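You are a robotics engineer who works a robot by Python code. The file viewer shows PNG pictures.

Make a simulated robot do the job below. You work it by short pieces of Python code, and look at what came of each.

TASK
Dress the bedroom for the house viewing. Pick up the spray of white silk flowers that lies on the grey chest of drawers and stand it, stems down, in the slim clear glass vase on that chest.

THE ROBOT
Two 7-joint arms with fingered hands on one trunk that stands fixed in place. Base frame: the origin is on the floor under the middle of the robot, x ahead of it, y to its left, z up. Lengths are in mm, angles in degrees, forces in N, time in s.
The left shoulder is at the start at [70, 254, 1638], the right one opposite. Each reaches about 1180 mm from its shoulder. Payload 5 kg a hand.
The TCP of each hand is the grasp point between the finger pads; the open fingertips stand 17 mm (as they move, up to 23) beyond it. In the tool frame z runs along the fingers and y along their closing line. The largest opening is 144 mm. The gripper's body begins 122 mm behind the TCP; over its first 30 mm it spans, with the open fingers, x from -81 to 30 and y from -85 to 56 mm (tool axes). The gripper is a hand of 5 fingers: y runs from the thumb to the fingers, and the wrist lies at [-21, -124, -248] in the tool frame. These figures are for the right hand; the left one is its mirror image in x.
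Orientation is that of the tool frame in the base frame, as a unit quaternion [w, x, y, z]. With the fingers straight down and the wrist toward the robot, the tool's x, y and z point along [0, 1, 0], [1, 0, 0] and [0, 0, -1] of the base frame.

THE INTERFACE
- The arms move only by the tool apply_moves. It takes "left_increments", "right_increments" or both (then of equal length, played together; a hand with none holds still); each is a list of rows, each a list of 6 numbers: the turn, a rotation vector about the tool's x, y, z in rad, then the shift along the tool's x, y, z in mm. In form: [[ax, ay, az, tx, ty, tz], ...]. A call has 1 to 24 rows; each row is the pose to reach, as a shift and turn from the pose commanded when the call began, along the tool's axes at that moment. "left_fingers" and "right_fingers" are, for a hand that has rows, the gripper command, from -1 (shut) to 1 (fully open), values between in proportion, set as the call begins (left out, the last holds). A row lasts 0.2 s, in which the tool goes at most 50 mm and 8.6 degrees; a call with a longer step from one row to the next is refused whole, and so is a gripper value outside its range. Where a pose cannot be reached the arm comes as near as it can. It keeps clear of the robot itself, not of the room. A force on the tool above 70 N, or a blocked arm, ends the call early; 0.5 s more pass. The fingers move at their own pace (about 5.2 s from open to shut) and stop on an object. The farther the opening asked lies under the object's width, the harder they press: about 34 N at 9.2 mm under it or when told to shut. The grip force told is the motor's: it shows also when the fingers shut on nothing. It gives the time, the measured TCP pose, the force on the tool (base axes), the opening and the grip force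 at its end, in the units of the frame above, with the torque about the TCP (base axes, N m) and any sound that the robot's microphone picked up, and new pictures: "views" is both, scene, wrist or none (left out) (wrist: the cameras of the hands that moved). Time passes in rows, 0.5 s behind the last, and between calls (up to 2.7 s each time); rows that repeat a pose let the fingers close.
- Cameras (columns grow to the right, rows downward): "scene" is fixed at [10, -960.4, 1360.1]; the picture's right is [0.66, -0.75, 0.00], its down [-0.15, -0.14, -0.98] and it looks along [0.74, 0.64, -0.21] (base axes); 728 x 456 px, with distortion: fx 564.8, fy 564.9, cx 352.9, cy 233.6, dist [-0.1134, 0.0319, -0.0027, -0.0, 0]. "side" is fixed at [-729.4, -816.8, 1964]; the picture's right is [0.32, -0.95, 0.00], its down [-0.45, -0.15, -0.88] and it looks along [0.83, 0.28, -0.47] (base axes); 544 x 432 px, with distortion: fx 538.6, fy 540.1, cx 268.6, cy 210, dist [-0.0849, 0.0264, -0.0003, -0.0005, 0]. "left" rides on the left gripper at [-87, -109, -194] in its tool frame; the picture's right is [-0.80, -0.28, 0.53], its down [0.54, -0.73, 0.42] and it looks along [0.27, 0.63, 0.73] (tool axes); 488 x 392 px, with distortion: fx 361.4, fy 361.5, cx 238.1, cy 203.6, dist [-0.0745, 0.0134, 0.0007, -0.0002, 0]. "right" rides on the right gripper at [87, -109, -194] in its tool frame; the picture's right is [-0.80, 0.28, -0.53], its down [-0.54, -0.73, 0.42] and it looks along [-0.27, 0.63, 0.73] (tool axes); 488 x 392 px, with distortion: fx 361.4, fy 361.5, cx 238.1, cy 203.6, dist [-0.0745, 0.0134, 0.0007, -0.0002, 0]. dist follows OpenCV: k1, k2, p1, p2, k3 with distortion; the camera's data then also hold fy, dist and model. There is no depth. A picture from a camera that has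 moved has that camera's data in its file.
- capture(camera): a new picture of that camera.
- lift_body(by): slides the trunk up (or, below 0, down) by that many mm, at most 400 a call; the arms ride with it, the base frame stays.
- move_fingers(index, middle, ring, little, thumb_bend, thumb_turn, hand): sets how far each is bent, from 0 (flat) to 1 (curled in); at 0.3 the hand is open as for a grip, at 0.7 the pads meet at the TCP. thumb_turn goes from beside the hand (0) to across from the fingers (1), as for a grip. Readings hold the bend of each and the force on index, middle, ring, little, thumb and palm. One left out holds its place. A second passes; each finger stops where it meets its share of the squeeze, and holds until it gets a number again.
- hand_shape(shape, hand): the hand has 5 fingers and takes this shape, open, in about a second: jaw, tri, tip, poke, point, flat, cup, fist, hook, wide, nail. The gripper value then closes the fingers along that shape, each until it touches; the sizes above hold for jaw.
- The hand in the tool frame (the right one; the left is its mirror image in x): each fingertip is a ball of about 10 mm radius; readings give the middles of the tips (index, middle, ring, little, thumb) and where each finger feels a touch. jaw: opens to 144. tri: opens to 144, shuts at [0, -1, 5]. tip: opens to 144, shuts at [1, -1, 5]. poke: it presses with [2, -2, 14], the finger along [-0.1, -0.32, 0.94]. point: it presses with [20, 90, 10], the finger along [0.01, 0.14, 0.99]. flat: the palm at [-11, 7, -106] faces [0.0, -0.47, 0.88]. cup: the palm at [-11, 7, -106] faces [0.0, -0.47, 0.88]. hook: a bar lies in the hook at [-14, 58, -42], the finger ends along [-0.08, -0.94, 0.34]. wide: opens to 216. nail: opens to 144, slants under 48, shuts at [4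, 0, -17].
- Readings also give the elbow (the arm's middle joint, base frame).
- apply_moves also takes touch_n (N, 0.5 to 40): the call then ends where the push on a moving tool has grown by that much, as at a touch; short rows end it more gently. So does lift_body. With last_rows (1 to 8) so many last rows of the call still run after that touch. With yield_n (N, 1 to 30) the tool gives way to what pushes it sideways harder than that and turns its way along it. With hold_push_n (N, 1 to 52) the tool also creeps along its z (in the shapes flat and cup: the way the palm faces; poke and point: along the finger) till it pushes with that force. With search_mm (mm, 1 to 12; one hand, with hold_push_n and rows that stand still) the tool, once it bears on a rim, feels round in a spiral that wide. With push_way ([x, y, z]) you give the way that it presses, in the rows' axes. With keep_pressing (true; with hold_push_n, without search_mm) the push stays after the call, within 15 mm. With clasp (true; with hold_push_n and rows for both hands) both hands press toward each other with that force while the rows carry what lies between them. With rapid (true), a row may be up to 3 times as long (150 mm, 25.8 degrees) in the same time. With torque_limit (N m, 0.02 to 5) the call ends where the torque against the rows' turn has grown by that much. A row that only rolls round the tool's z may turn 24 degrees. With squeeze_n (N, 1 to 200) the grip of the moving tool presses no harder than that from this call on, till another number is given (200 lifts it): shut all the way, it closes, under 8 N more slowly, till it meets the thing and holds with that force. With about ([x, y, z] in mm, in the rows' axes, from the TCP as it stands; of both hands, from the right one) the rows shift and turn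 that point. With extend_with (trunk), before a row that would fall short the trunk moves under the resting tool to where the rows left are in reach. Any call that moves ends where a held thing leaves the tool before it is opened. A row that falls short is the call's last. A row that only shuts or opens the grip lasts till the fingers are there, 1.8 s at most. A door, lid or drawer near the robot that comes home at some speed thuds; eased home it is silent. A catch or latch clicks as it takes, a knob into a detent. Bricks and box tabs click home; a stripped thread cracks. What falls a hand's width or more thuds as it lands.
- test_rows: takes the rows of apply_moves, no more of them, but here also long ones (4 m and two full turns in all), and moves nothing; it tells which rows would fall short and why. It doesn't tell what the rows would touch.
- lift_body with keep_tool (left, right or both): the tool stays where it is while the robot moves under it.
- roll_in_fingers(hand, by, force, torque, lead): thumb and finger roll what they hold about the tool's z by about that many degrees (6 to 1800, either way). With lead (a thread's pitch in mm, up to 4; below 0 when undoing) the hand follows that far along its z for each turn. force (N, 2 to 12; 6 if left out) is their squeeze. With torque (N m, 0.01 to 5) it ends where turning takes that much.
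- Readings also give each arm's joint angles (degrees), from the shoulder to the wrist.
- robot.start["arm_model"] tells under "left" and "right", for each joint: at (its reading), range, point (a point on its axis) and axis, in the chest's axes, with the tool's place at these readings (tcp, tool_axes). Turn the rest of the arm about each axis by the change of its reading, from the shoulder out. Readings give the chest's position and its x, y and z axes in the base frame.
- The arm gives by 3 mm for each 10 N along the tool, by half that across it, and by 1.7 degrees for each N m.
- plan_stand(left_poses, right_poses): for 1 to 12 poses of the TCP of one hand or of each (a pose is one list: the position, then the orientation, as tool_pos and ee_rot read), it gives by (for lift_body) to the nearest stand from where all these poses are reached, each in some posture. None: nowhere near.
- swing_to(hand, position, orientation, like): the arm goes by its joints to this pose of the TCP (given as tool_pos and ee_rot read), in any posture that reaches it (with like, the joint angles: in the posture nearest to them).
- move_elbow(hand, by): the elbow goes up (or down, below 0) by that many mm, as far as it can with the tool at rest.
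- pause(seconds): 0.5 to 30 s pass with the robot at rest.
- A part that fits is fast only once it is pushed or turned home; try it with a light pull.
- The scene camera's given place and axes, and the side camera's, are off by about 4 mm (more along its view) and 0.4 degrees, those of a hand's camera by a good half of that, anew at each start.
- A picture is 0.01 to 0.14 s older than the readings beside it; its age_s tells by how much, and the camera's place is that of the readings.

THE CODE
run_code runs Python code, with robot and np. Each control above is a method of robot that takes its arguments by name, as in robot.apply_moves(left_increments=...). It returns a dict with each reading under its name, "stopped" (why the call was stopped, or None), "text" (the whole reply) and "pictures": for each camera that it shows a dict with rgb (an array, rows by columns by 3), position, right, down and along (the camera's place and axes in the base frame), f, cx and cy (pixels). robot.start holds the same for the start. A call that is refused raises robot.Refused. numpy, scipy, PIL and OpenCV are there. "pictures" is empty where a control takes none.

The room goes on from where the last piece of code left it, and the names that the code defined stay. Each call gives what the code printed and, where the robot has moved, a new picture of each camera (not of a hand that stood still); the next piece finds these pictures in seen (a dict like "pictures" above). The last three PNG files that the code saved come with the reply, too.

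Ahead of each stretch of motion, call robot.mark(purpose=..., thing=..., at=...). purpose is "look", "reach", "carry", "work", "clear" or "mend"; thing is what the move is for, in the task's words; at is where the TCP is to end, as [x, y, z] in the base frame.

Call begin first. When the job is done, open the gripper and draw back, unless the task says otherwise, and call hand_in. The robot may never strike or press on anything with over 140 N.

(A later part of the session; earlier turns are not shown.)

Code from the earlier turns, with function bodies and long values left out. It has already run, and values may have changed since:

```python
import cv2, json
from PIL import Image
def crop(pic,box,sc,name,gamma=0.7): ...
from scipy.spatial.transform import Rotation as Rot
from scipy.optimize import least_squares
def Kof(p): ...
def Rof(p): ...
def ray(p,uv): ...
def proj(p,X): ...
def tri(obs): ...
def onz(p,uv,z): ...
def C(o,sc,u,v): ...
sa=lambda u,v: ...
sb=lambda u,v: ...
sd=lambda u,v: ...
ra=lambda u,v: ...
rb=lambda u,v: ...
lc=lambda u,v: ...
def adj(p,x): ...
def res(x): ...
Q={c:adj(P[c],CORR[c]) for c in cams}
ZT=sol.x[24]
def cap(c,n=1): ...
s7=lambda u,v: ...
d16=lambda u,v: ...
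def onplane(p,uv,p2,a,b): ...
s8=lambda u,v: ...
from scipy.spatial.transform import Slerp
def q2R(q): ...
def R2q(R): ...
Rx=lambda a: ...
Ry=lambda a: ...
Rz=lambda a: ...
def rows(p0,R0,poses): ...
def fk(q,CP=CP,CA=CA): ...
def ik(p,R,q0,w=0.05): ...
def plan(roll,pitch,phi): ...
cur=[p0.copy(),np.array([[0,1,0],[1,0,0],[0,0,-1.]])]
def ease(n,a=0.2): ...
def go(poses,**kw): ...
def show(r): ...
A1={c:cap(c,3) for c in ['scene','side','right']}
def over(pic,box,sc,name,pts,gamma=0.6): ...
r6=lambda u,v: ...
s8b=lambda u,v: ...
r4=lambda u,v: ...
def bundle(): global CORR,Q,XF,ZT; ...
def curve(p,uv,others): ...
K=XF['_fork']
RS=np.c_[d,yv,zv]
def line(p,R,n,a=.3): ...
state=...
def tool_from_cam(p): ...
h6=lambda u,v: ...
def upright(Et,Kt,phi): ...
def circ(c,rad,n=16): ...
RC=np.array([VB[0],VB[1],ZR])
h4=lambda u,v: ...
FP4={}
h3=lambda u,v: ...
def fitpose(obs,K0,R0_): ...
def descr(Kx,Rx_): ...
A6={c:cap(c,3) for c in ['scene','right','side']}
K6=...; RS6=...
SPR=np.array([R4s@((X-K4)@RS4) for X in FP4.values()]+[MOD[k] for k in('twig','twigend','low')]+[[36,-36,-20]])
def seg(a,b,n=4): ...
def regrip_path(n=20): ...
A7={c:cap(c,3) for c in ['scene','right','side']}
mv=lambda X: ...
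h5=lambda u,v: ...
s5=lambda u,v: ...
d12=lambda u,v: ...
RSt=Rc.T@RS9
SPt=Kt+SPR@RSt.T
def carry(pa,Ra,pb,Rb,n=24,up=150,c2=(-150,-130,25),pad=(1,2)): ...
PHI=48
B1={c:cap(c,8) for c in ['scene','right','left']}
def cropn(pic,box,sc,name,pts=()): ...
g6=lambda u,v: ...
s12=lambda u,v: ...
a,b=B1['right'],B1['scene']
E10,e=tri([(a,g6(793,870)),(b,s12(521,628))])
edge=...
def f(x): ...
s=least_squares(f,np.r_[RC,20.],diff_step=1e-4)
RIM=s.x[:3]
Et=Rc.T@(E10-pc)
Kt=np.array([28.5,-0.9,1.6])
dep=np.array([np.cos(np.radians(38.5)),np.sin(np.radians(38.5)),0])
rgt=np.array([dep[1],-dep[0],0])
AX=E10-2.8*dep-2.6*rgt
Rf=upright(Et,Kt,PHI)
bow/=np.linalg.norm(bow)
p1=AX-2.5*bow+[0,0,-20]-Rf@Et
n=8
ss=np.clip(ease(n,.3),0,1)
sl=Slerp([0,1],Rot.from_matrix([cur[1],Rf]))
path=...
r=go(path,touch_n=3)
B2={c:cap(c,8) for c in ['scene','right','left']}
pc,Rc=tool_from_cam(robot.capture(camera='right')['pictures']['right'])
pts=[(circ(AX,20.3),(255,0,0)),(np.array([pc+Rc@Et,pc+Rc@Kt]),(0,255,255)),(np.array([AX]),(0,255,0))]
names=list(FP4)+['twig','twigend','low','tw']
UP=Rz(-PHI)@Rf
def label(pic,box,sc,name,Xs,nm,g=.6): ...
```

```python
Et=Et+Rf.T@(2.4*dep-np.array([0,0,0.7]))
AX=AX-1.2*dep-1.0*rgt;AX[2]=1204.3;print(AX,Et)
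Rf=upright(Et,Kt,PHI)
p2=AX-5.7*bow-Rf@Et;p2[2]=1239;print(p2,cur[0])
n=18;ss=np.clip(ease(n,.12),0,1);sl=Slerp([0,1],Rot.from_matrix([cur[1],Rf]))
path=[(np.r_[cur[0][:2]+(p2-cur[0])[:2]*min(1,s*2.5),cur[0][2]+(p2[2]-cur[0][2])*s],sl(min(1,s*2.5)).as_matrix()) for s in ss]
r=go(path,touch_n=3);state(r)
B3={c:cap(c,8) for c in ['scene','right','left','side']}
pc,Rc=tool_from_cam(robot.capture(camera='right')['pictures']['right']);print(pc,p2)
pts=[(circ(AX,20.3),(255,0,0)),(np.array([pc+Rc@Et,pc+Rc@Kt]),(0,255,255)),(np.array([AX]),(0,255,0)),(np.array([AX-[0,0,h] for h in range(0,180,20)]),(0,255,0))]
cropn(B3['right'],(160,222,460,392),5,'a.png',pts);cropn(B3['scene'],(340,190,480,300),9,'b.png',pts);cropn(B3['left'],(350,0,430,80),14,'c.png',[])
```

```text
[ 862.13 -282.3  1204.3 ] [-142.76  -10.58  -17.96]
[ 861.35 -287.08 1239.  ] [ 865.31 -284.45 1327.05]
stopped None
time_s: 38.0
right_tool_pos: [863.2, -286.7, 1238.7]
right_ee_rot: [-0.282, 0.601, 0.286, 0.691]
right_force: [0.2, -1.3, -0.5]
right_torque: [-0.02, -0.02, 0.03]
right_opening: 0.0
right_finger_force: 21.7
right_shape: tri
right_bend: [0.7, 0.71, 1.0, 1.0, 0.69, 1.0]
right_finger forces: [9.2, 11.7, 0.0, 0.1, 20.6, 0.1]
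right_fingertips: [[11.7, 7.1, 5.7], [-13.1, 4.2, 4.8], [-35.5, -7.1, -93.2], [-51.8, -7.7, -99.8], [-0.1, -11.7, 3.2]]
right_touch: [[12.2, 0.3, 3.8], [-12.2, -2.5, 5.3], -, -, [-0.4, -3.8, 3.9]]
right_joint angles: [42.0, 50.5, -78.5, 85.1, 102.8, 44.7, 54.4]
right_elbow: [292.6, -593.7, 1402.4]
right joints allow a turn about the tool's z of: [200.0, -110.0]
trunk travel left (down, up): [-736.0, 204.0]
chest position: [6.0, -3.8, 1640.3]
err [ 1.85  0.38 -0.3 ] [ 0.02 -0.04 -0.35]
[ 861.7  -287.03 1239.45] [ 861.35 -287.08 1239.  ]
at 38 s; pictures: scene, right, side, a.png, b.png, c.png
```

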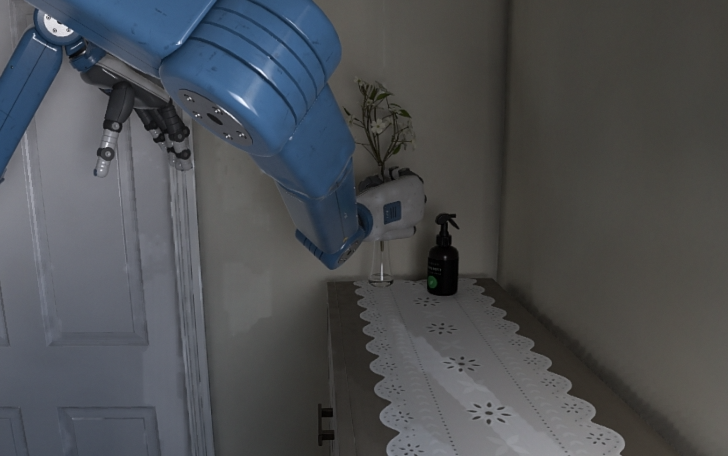

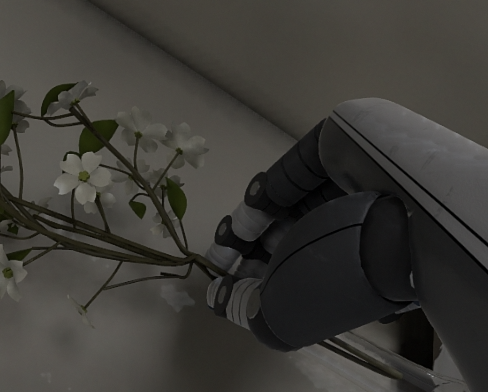

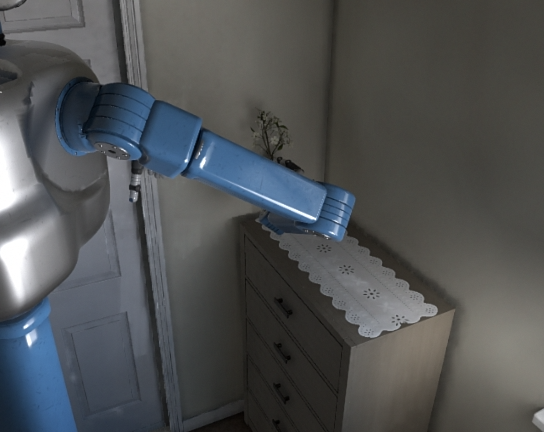

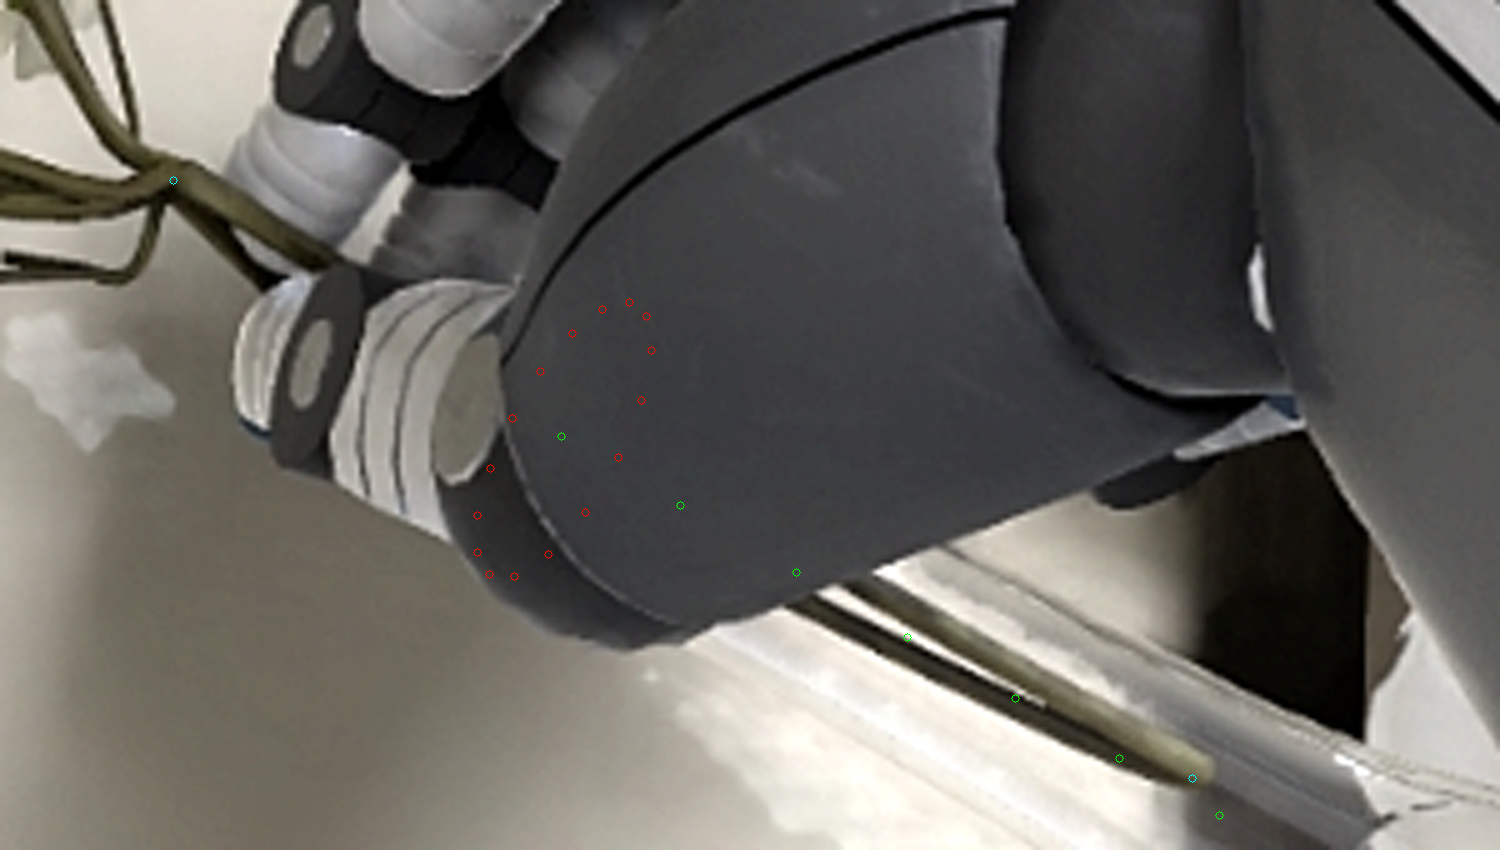

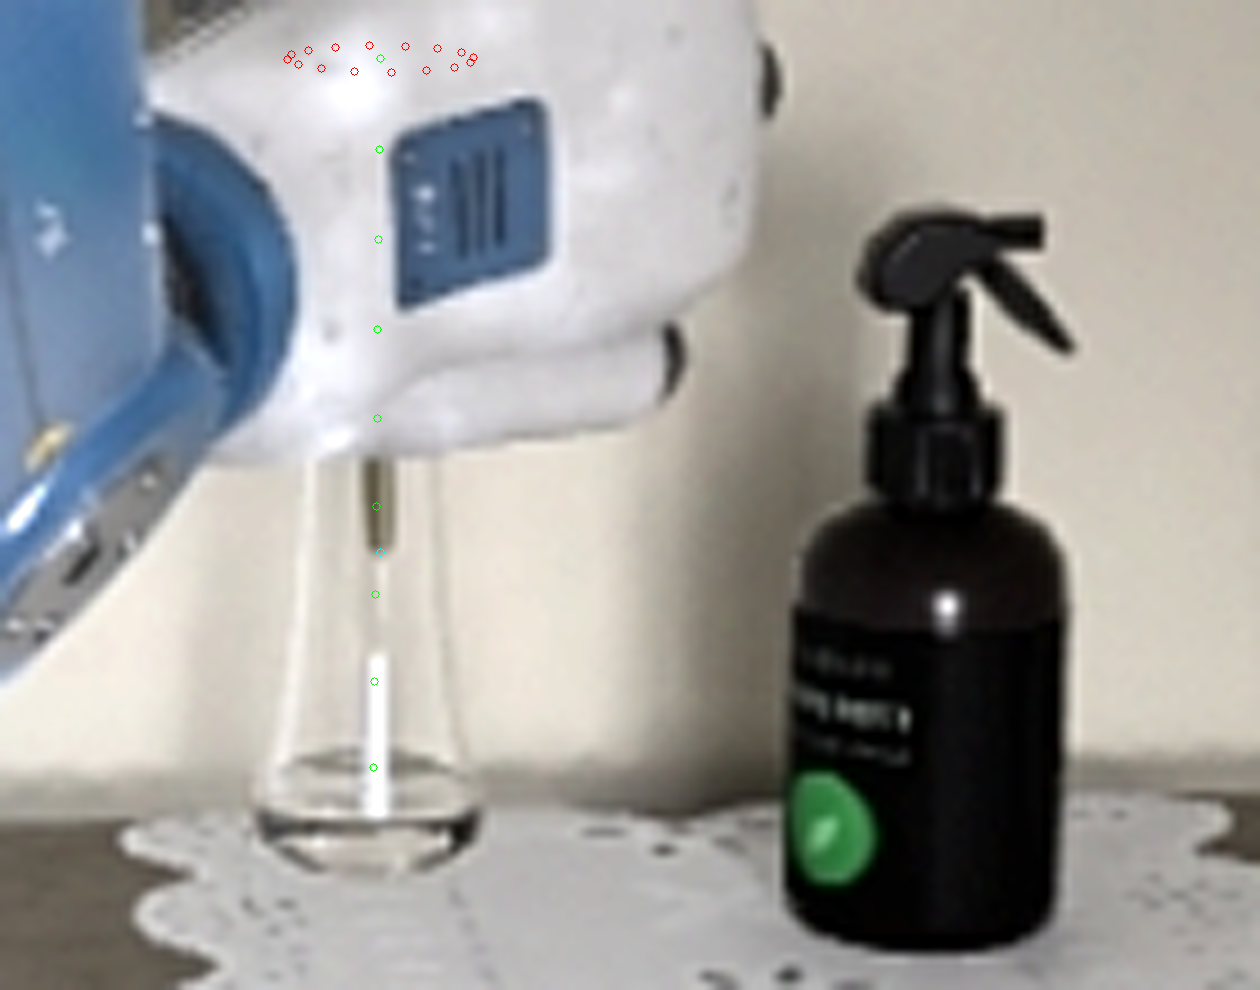

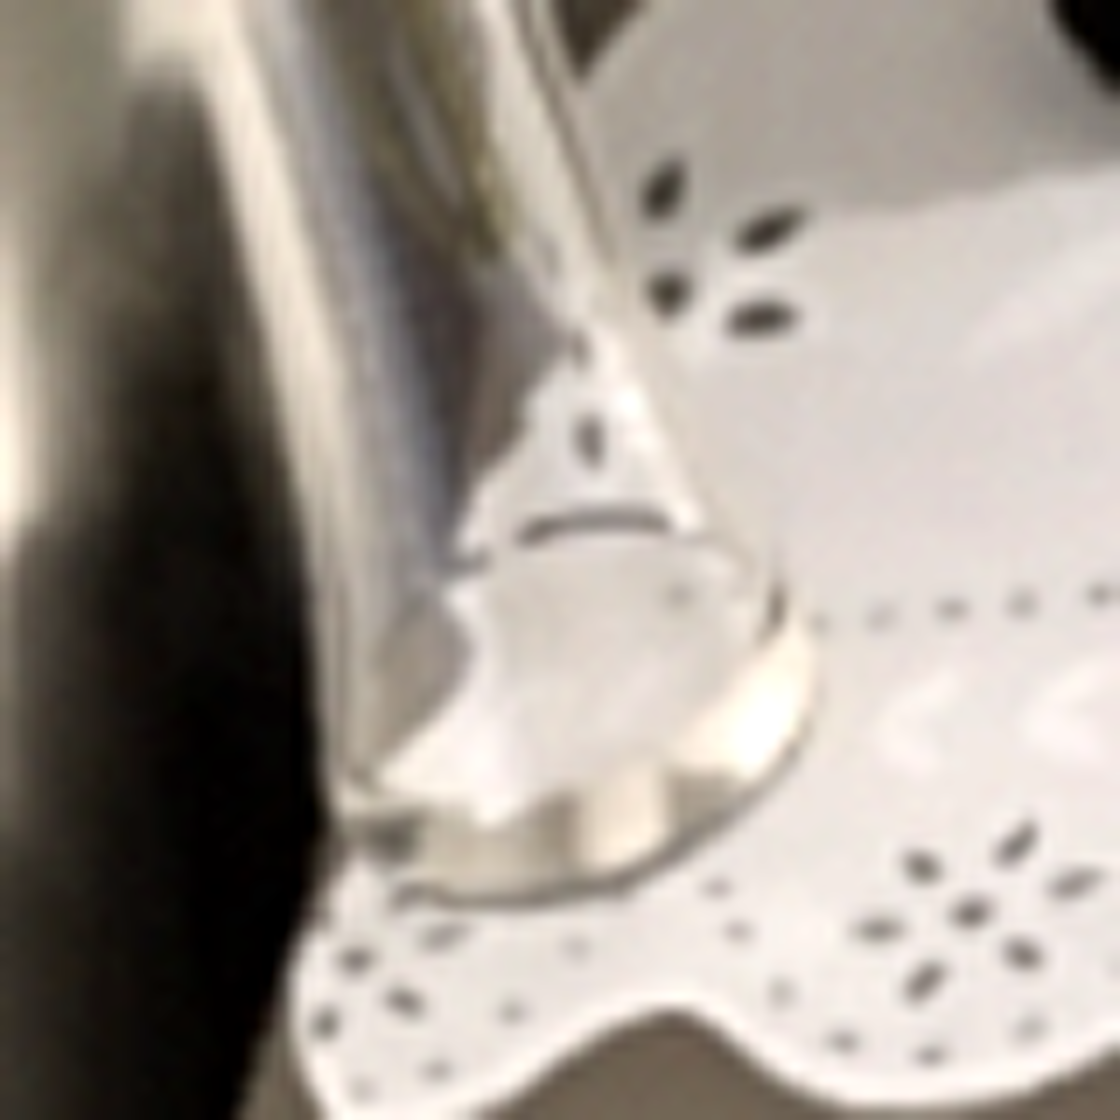

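```python
fw=np.array([np.cos(np.radians(PHI)),np.sin(np.radians(PHI)),0]);lf=np.array([-fw[1],fw[0],0])
pe=cur[0]+2*lf
robot.mark(purpose='clear',thing='spray of white silk flowers',at=[float(v) for v in pe])
r=go(line(pe,cur[1],11),right_fingers=62/72-1);state(r)
B4={c:cap(c,8) for c in ['scene','right','left','side']}
pts=[(circ(AX,20.3),(255,0,0)),(np.array([AX-[0,0,h] for h in range(0,180,20)]),(0,255,0))]
cropn(B4['right'],(100,102,460,392),4,'a.png',pts);cropn(B4['scene'],(320,80,480,300),6,'b.png',pts);cropn(B4['left'],(350,0,430,80),14,'c.png',[])
```

```text
stopped None
time_s: 42.0
right_tool_pos: [859.2, -286.3, 1240.2]
right_ee_rot: [-0.283, 0.601, 0.286, 0.691]
right_force: [-0.5, 0.0, -0.2]
right_torque: [0.0, 0.01, -0.01]
right_opening: 62.3
right_finger_force: 0.0
right_shape: tri
right_bend: [0.53, 0.53, 0.95, 0.96, 0.53, 1.0]
right_finger forces: [1.0, 0.0, 0.0, 0.0, 0.0, 0.0]
right_fingertips: [[11.9, 40.7, 5.9], [-13.9, 40.6, 6.1], [-35.3, -9.8, -79.2], [-51.4, -12.1, -88.0], [0.3, -43.0, 3.1]]
right_touch: [[17.8, 44.4, -3.4], -, -, -, -]
right_joint angles: [41.9, 50.7, -78.4, 85.8, 103.2, 44.8, 53.8]
right_elbow: [291.5, -596.1, 1404.8]
right joints allow a turn about the tool's z of: [200.0, -110.0]
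trunk travel left (down, up): [-736.0, 204.0]
chest position: [6.0, -3.7, 1640.3]
err [-0.66 -0.56  1.2 ] [ 0.09 -0.   -0.27]
at 42 s; pictures: scene, right, side, a.png, b.png, c.png
```

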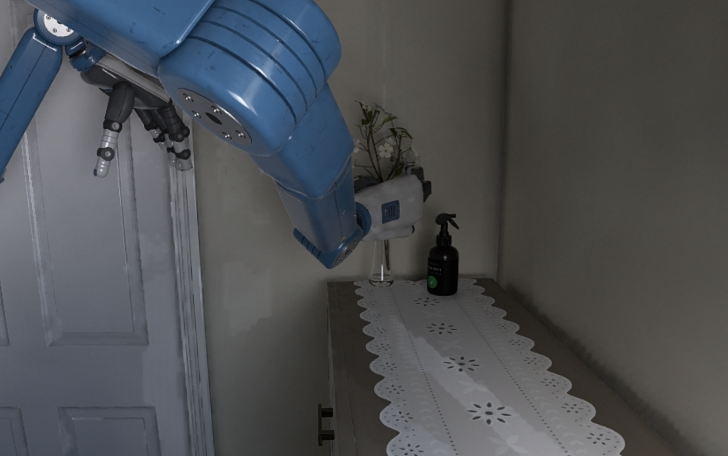

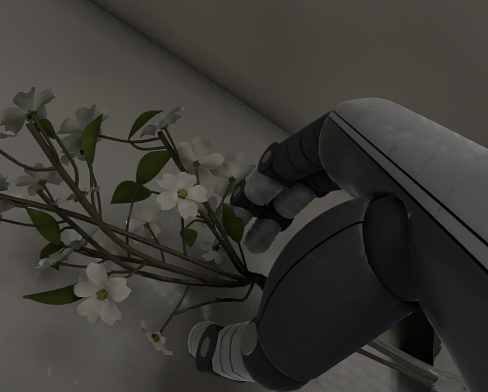

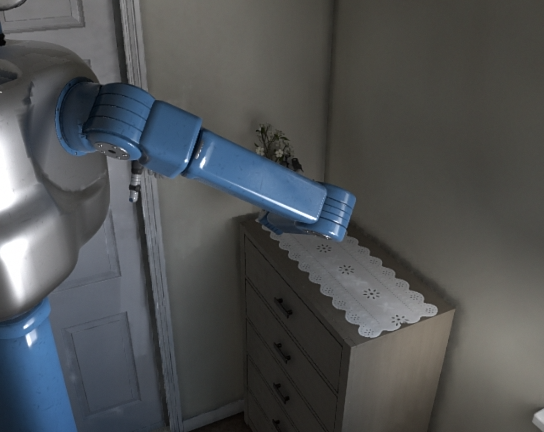

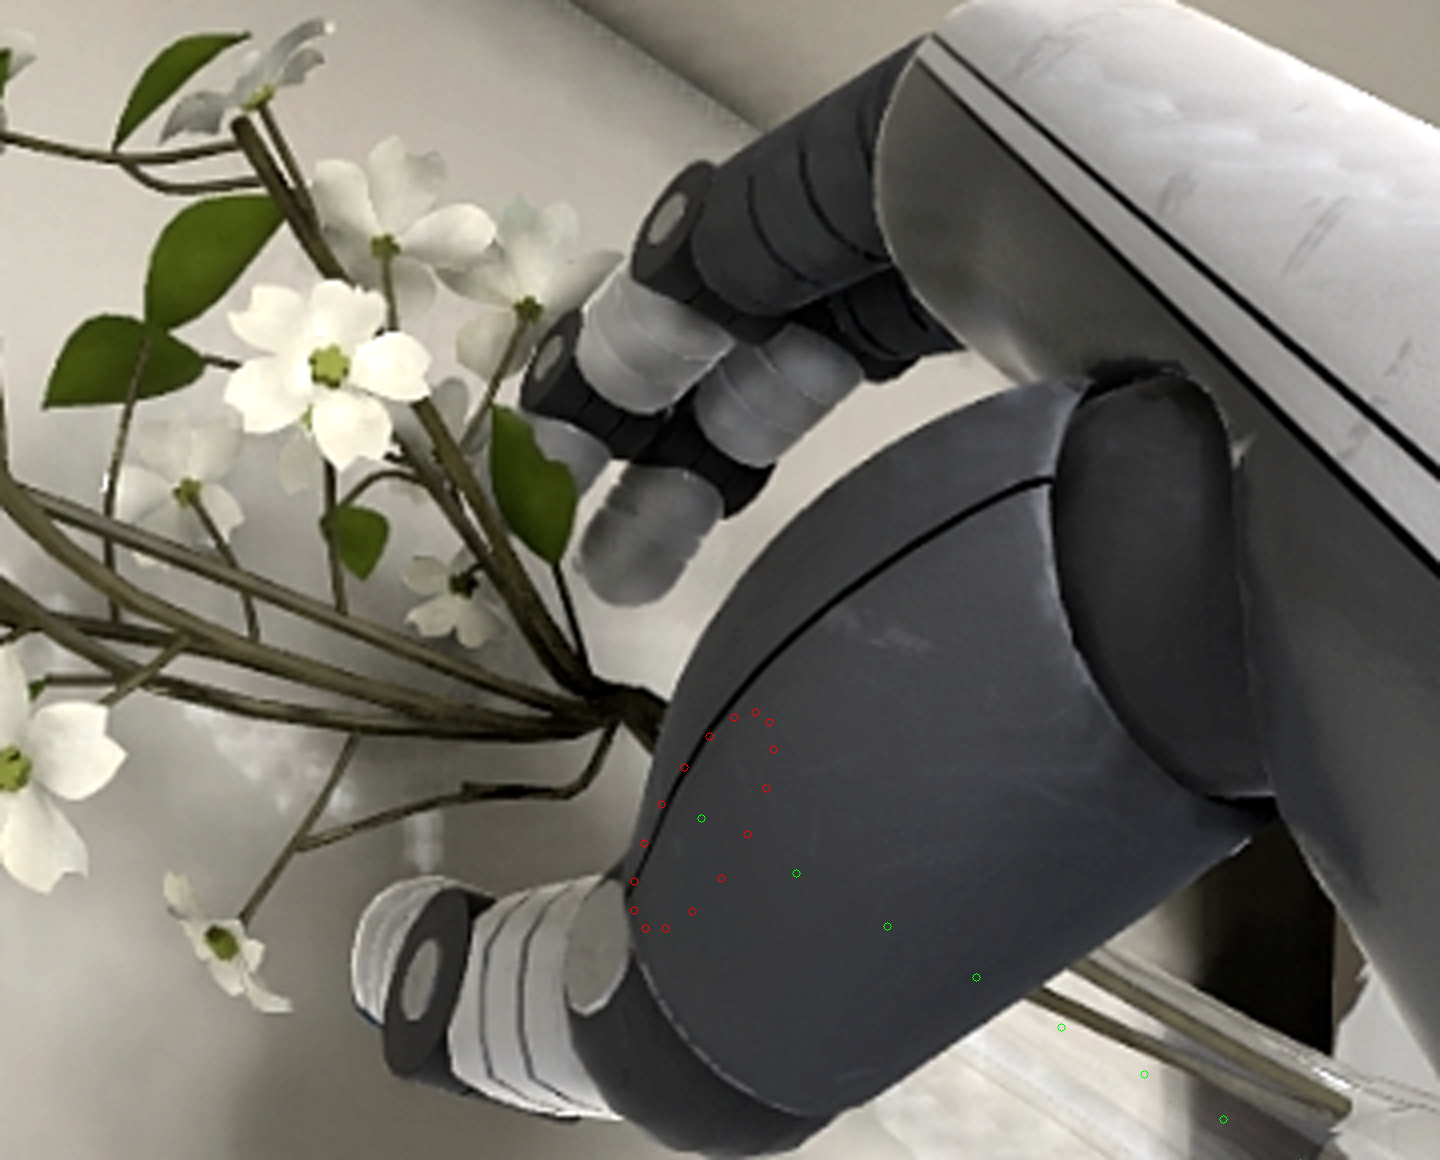

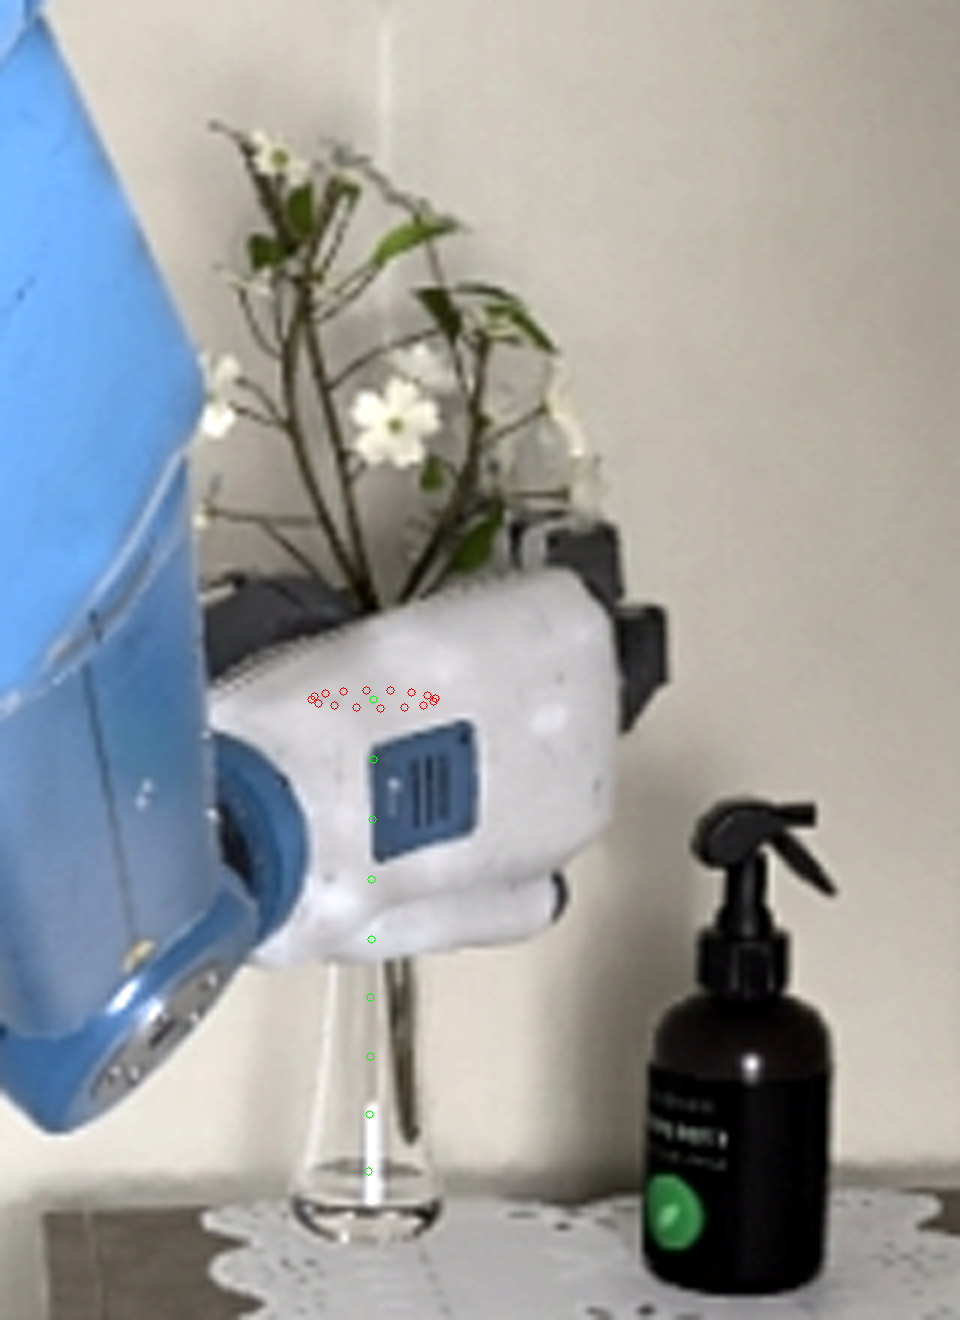

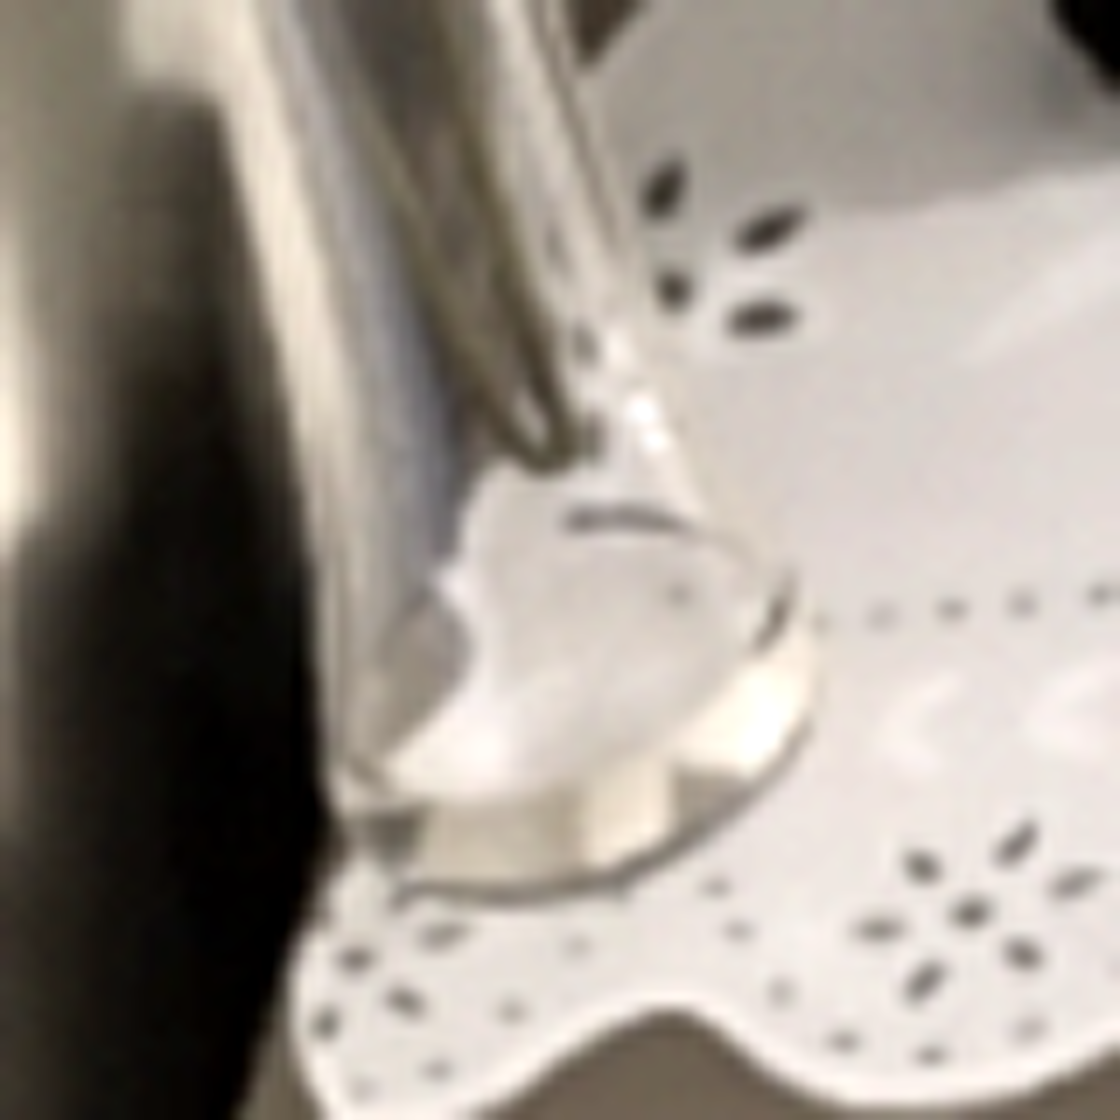

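```python
pe=cur[0]+2*lf+np.array([0,0,-41])
robot.mark(purpose='clear',thing='spray of white silk flowers',at=[float(v) for v in pe])
r=go(line(pe,cur[1],10,.2),touch_n=3);state(r)
B5={c:cap(c,8) for c in ['scene','right','left','side']}
cropn(B5['right'],(100,102,460,392),4,'a.png',pts);cropn(B5['scene'],(320,80,480,300),6,'b.png',pts);cropn(B5['left'],(350,0,430,80),14,'c.png',[])
```

```text
stopped None
time_s: 44.3
right_tool_pos: [858.9, -283.3, 1199.4]
right_ee_rot: [-0.284, 0.601, 0.286, 0.69]
right_force: [-0.4, -0.8, -0.5]
right_torque: [0.02, 0.0, -0.01]
right_opening: 62.1
right_finger_force: 0.0
right_shape: tri
right_bend: [0.53, 0.53, 0.95, 0.96, 0.53, 1.0]
right_finger forces: [0.1, 0.0, 0.1, 0.0, 0.1, 0.0]
right_fingertips: [[12.5, 40.6, 5.9], [-13.9, 40.6, 6.1], [-35.3, -9.8, -79.2], [-51.4, -12.1, -88.0], [0.3, -43.0, 3.1]]
right_joint angles: [40.0, 47.7, -78.8, 80.4, 98.6, 46.3, 58.2]
right_elbow: [294.9, -578.2, 1385.2]
right joints allow a turn about the tool's z of: [190.0, -80.0]
trunk travel left (down, up): [-736.0, 204.0]
chest position: [6.1, -3.6, 1640.3]
err [0.52 1.1  1.4 ] [ 0.13  0.1  -0.16]
at 44 s; pictures: scene, right, side, a.png, b.png, c.png
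```

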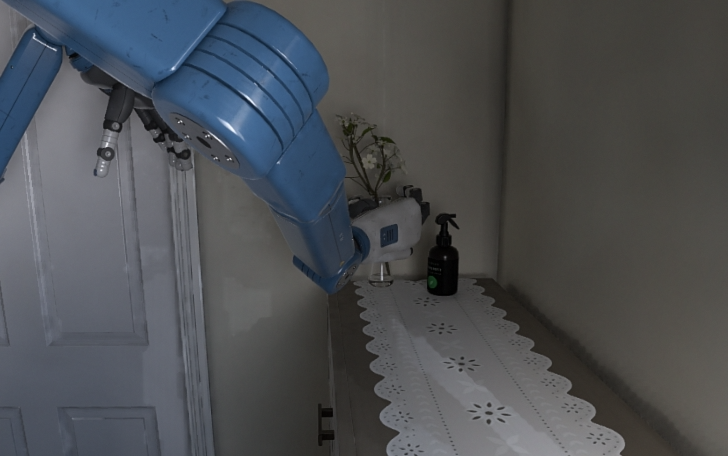

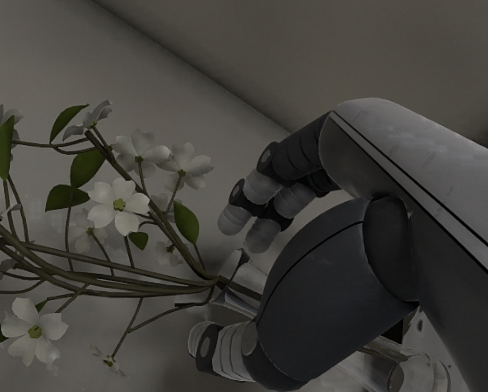

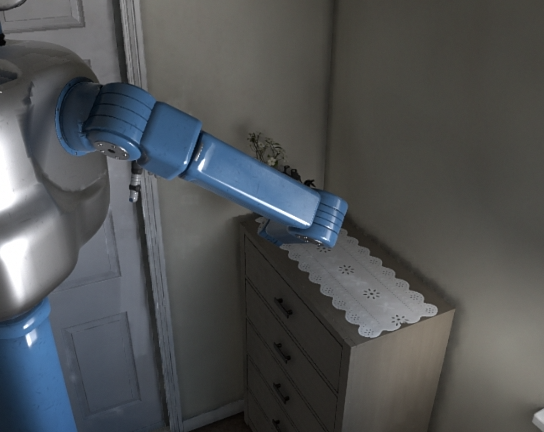

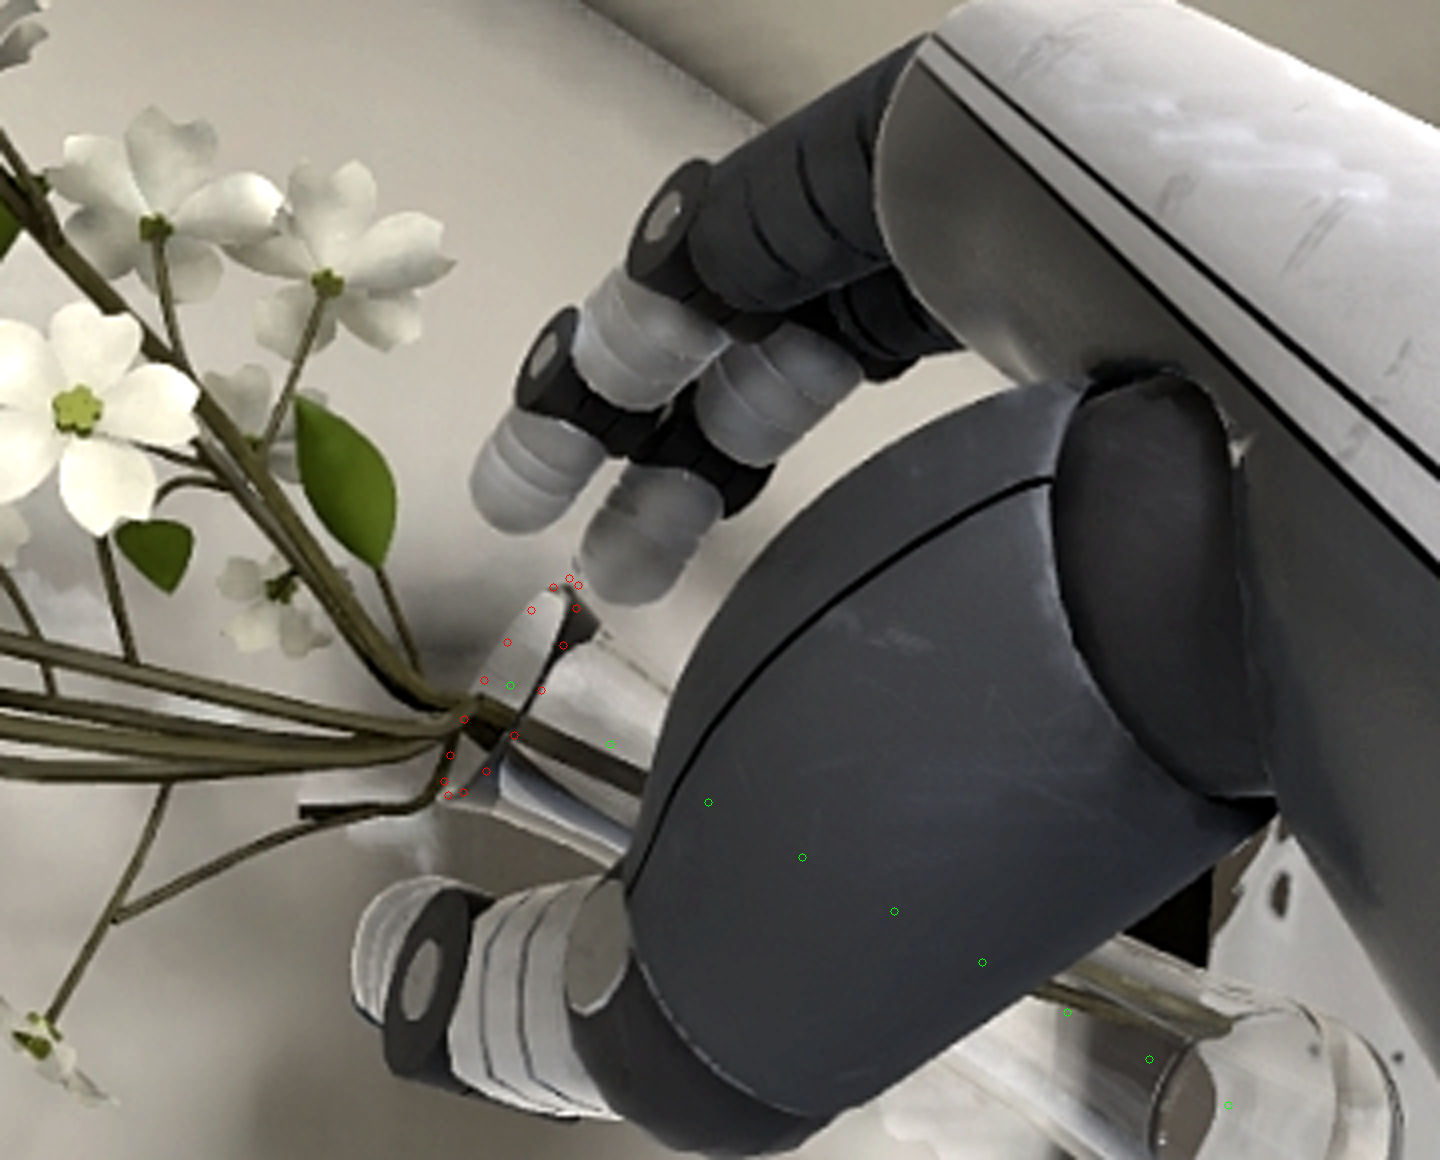

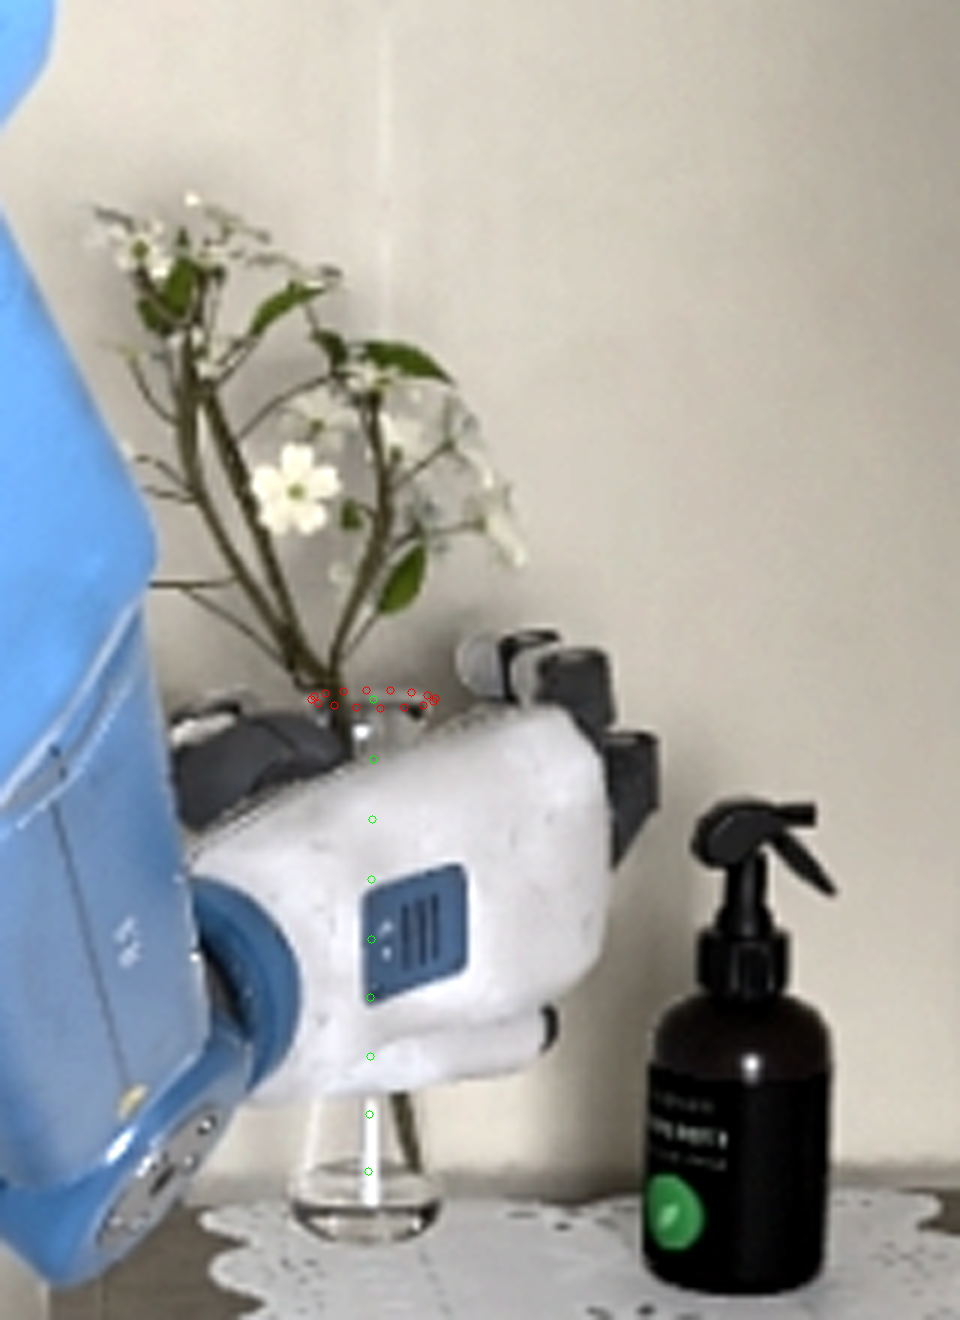

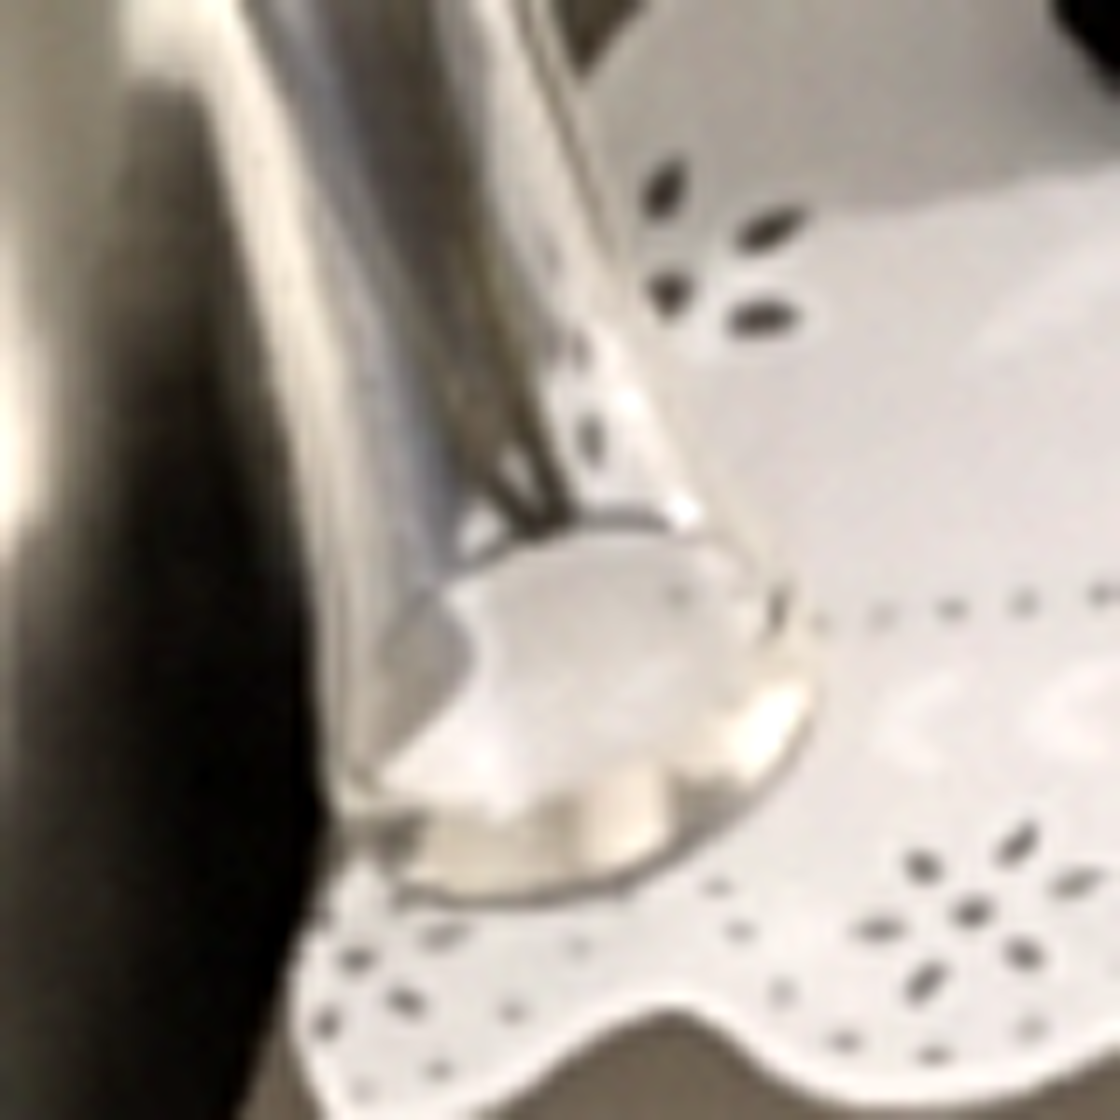

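```python
n=13;ss=np.clip(ease(n,.35),0,1);sm=lambda u:(lambda v:v*v)(np.clip(u,0,1))
path=[(cur[0]-fw*210*s+lf*70*sm((s-.2)/.8)+np.array([0,0,60])*sm((s-.45)/.55),cur[1]) for s in ss]
robot.mark(purpose='clear',thing='spray of white silk flowers',at=[float(v) for v in path[-1][0]])
t=robot.test_rows(right_increments=rows(cur[0],cur[1],path))['text'];print(t)
if t.startswith('every row'):
    r=go(path);state(r)
    B6={c:cap(c,6) for c in ['scene','right','left','side']}
    cropn(B6['right'],(0,132,330,392),4,'a.png',[]);cropn(B6['scene'],(310,90,480,305),6,'b.png',[]);cropn(B6['left'],(350,0,430,80),14,'c.png',[])
```

```text
every row is in reach
right fingertips at the last pose, as now bent (base frame): [[699.0, -417.0, 1275.0], [702.0, -416.0, 1249.0], [610.0, -443.0, 1214.0], [605.0, -448.0, 1197.0], [637.0, -361.0, 1257.0]]
stopped None
time_s: 47.4
right_tool_pos: [667.2, -394.9, 1258.4]
right_ee_rot: [-0.283, 0.601, 0.285, 0.691]
right_force: [0.5, 0.1, 0.5]
right_torque: [-0.02, 0.01, 0.01]
right_opening: 62.1
right_finger_force: 0.0
right_shape: tri
right_bend: [0.53, 0.53, 0.95, 0.96, 0.53, 1.0]
right_finger forces: [0.1, 0.0, 0.1, 0.0, 0.1, 0.1]
right_fingertips: [[12.5, 40.6, 5.9], [-13.9, 40.6, 6.1], [-35.3, -9.8, -79.2], [-51.4, -12.1, -88.0], [0.3, -43.0, 3.1]]
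right_joint angles: [31.3, 73.3, -82.1, 106.2, 96.9, 56.8, 60.0]
right_elbow: [157.3, -692.3, 1497.0]
right joints allow a turn about the tool's z of: [60.0, -280.0]
trunk travel left (down, up): [-736.0, 204.0]
chest position: [5.8, -5.4, 1639.1]
err [ 1.36 -1.28  0.4 ] [ 0.17  0.03 -0.34]
at 47 s; pictures: scene, right, side, a.png, b.png, c.png
```

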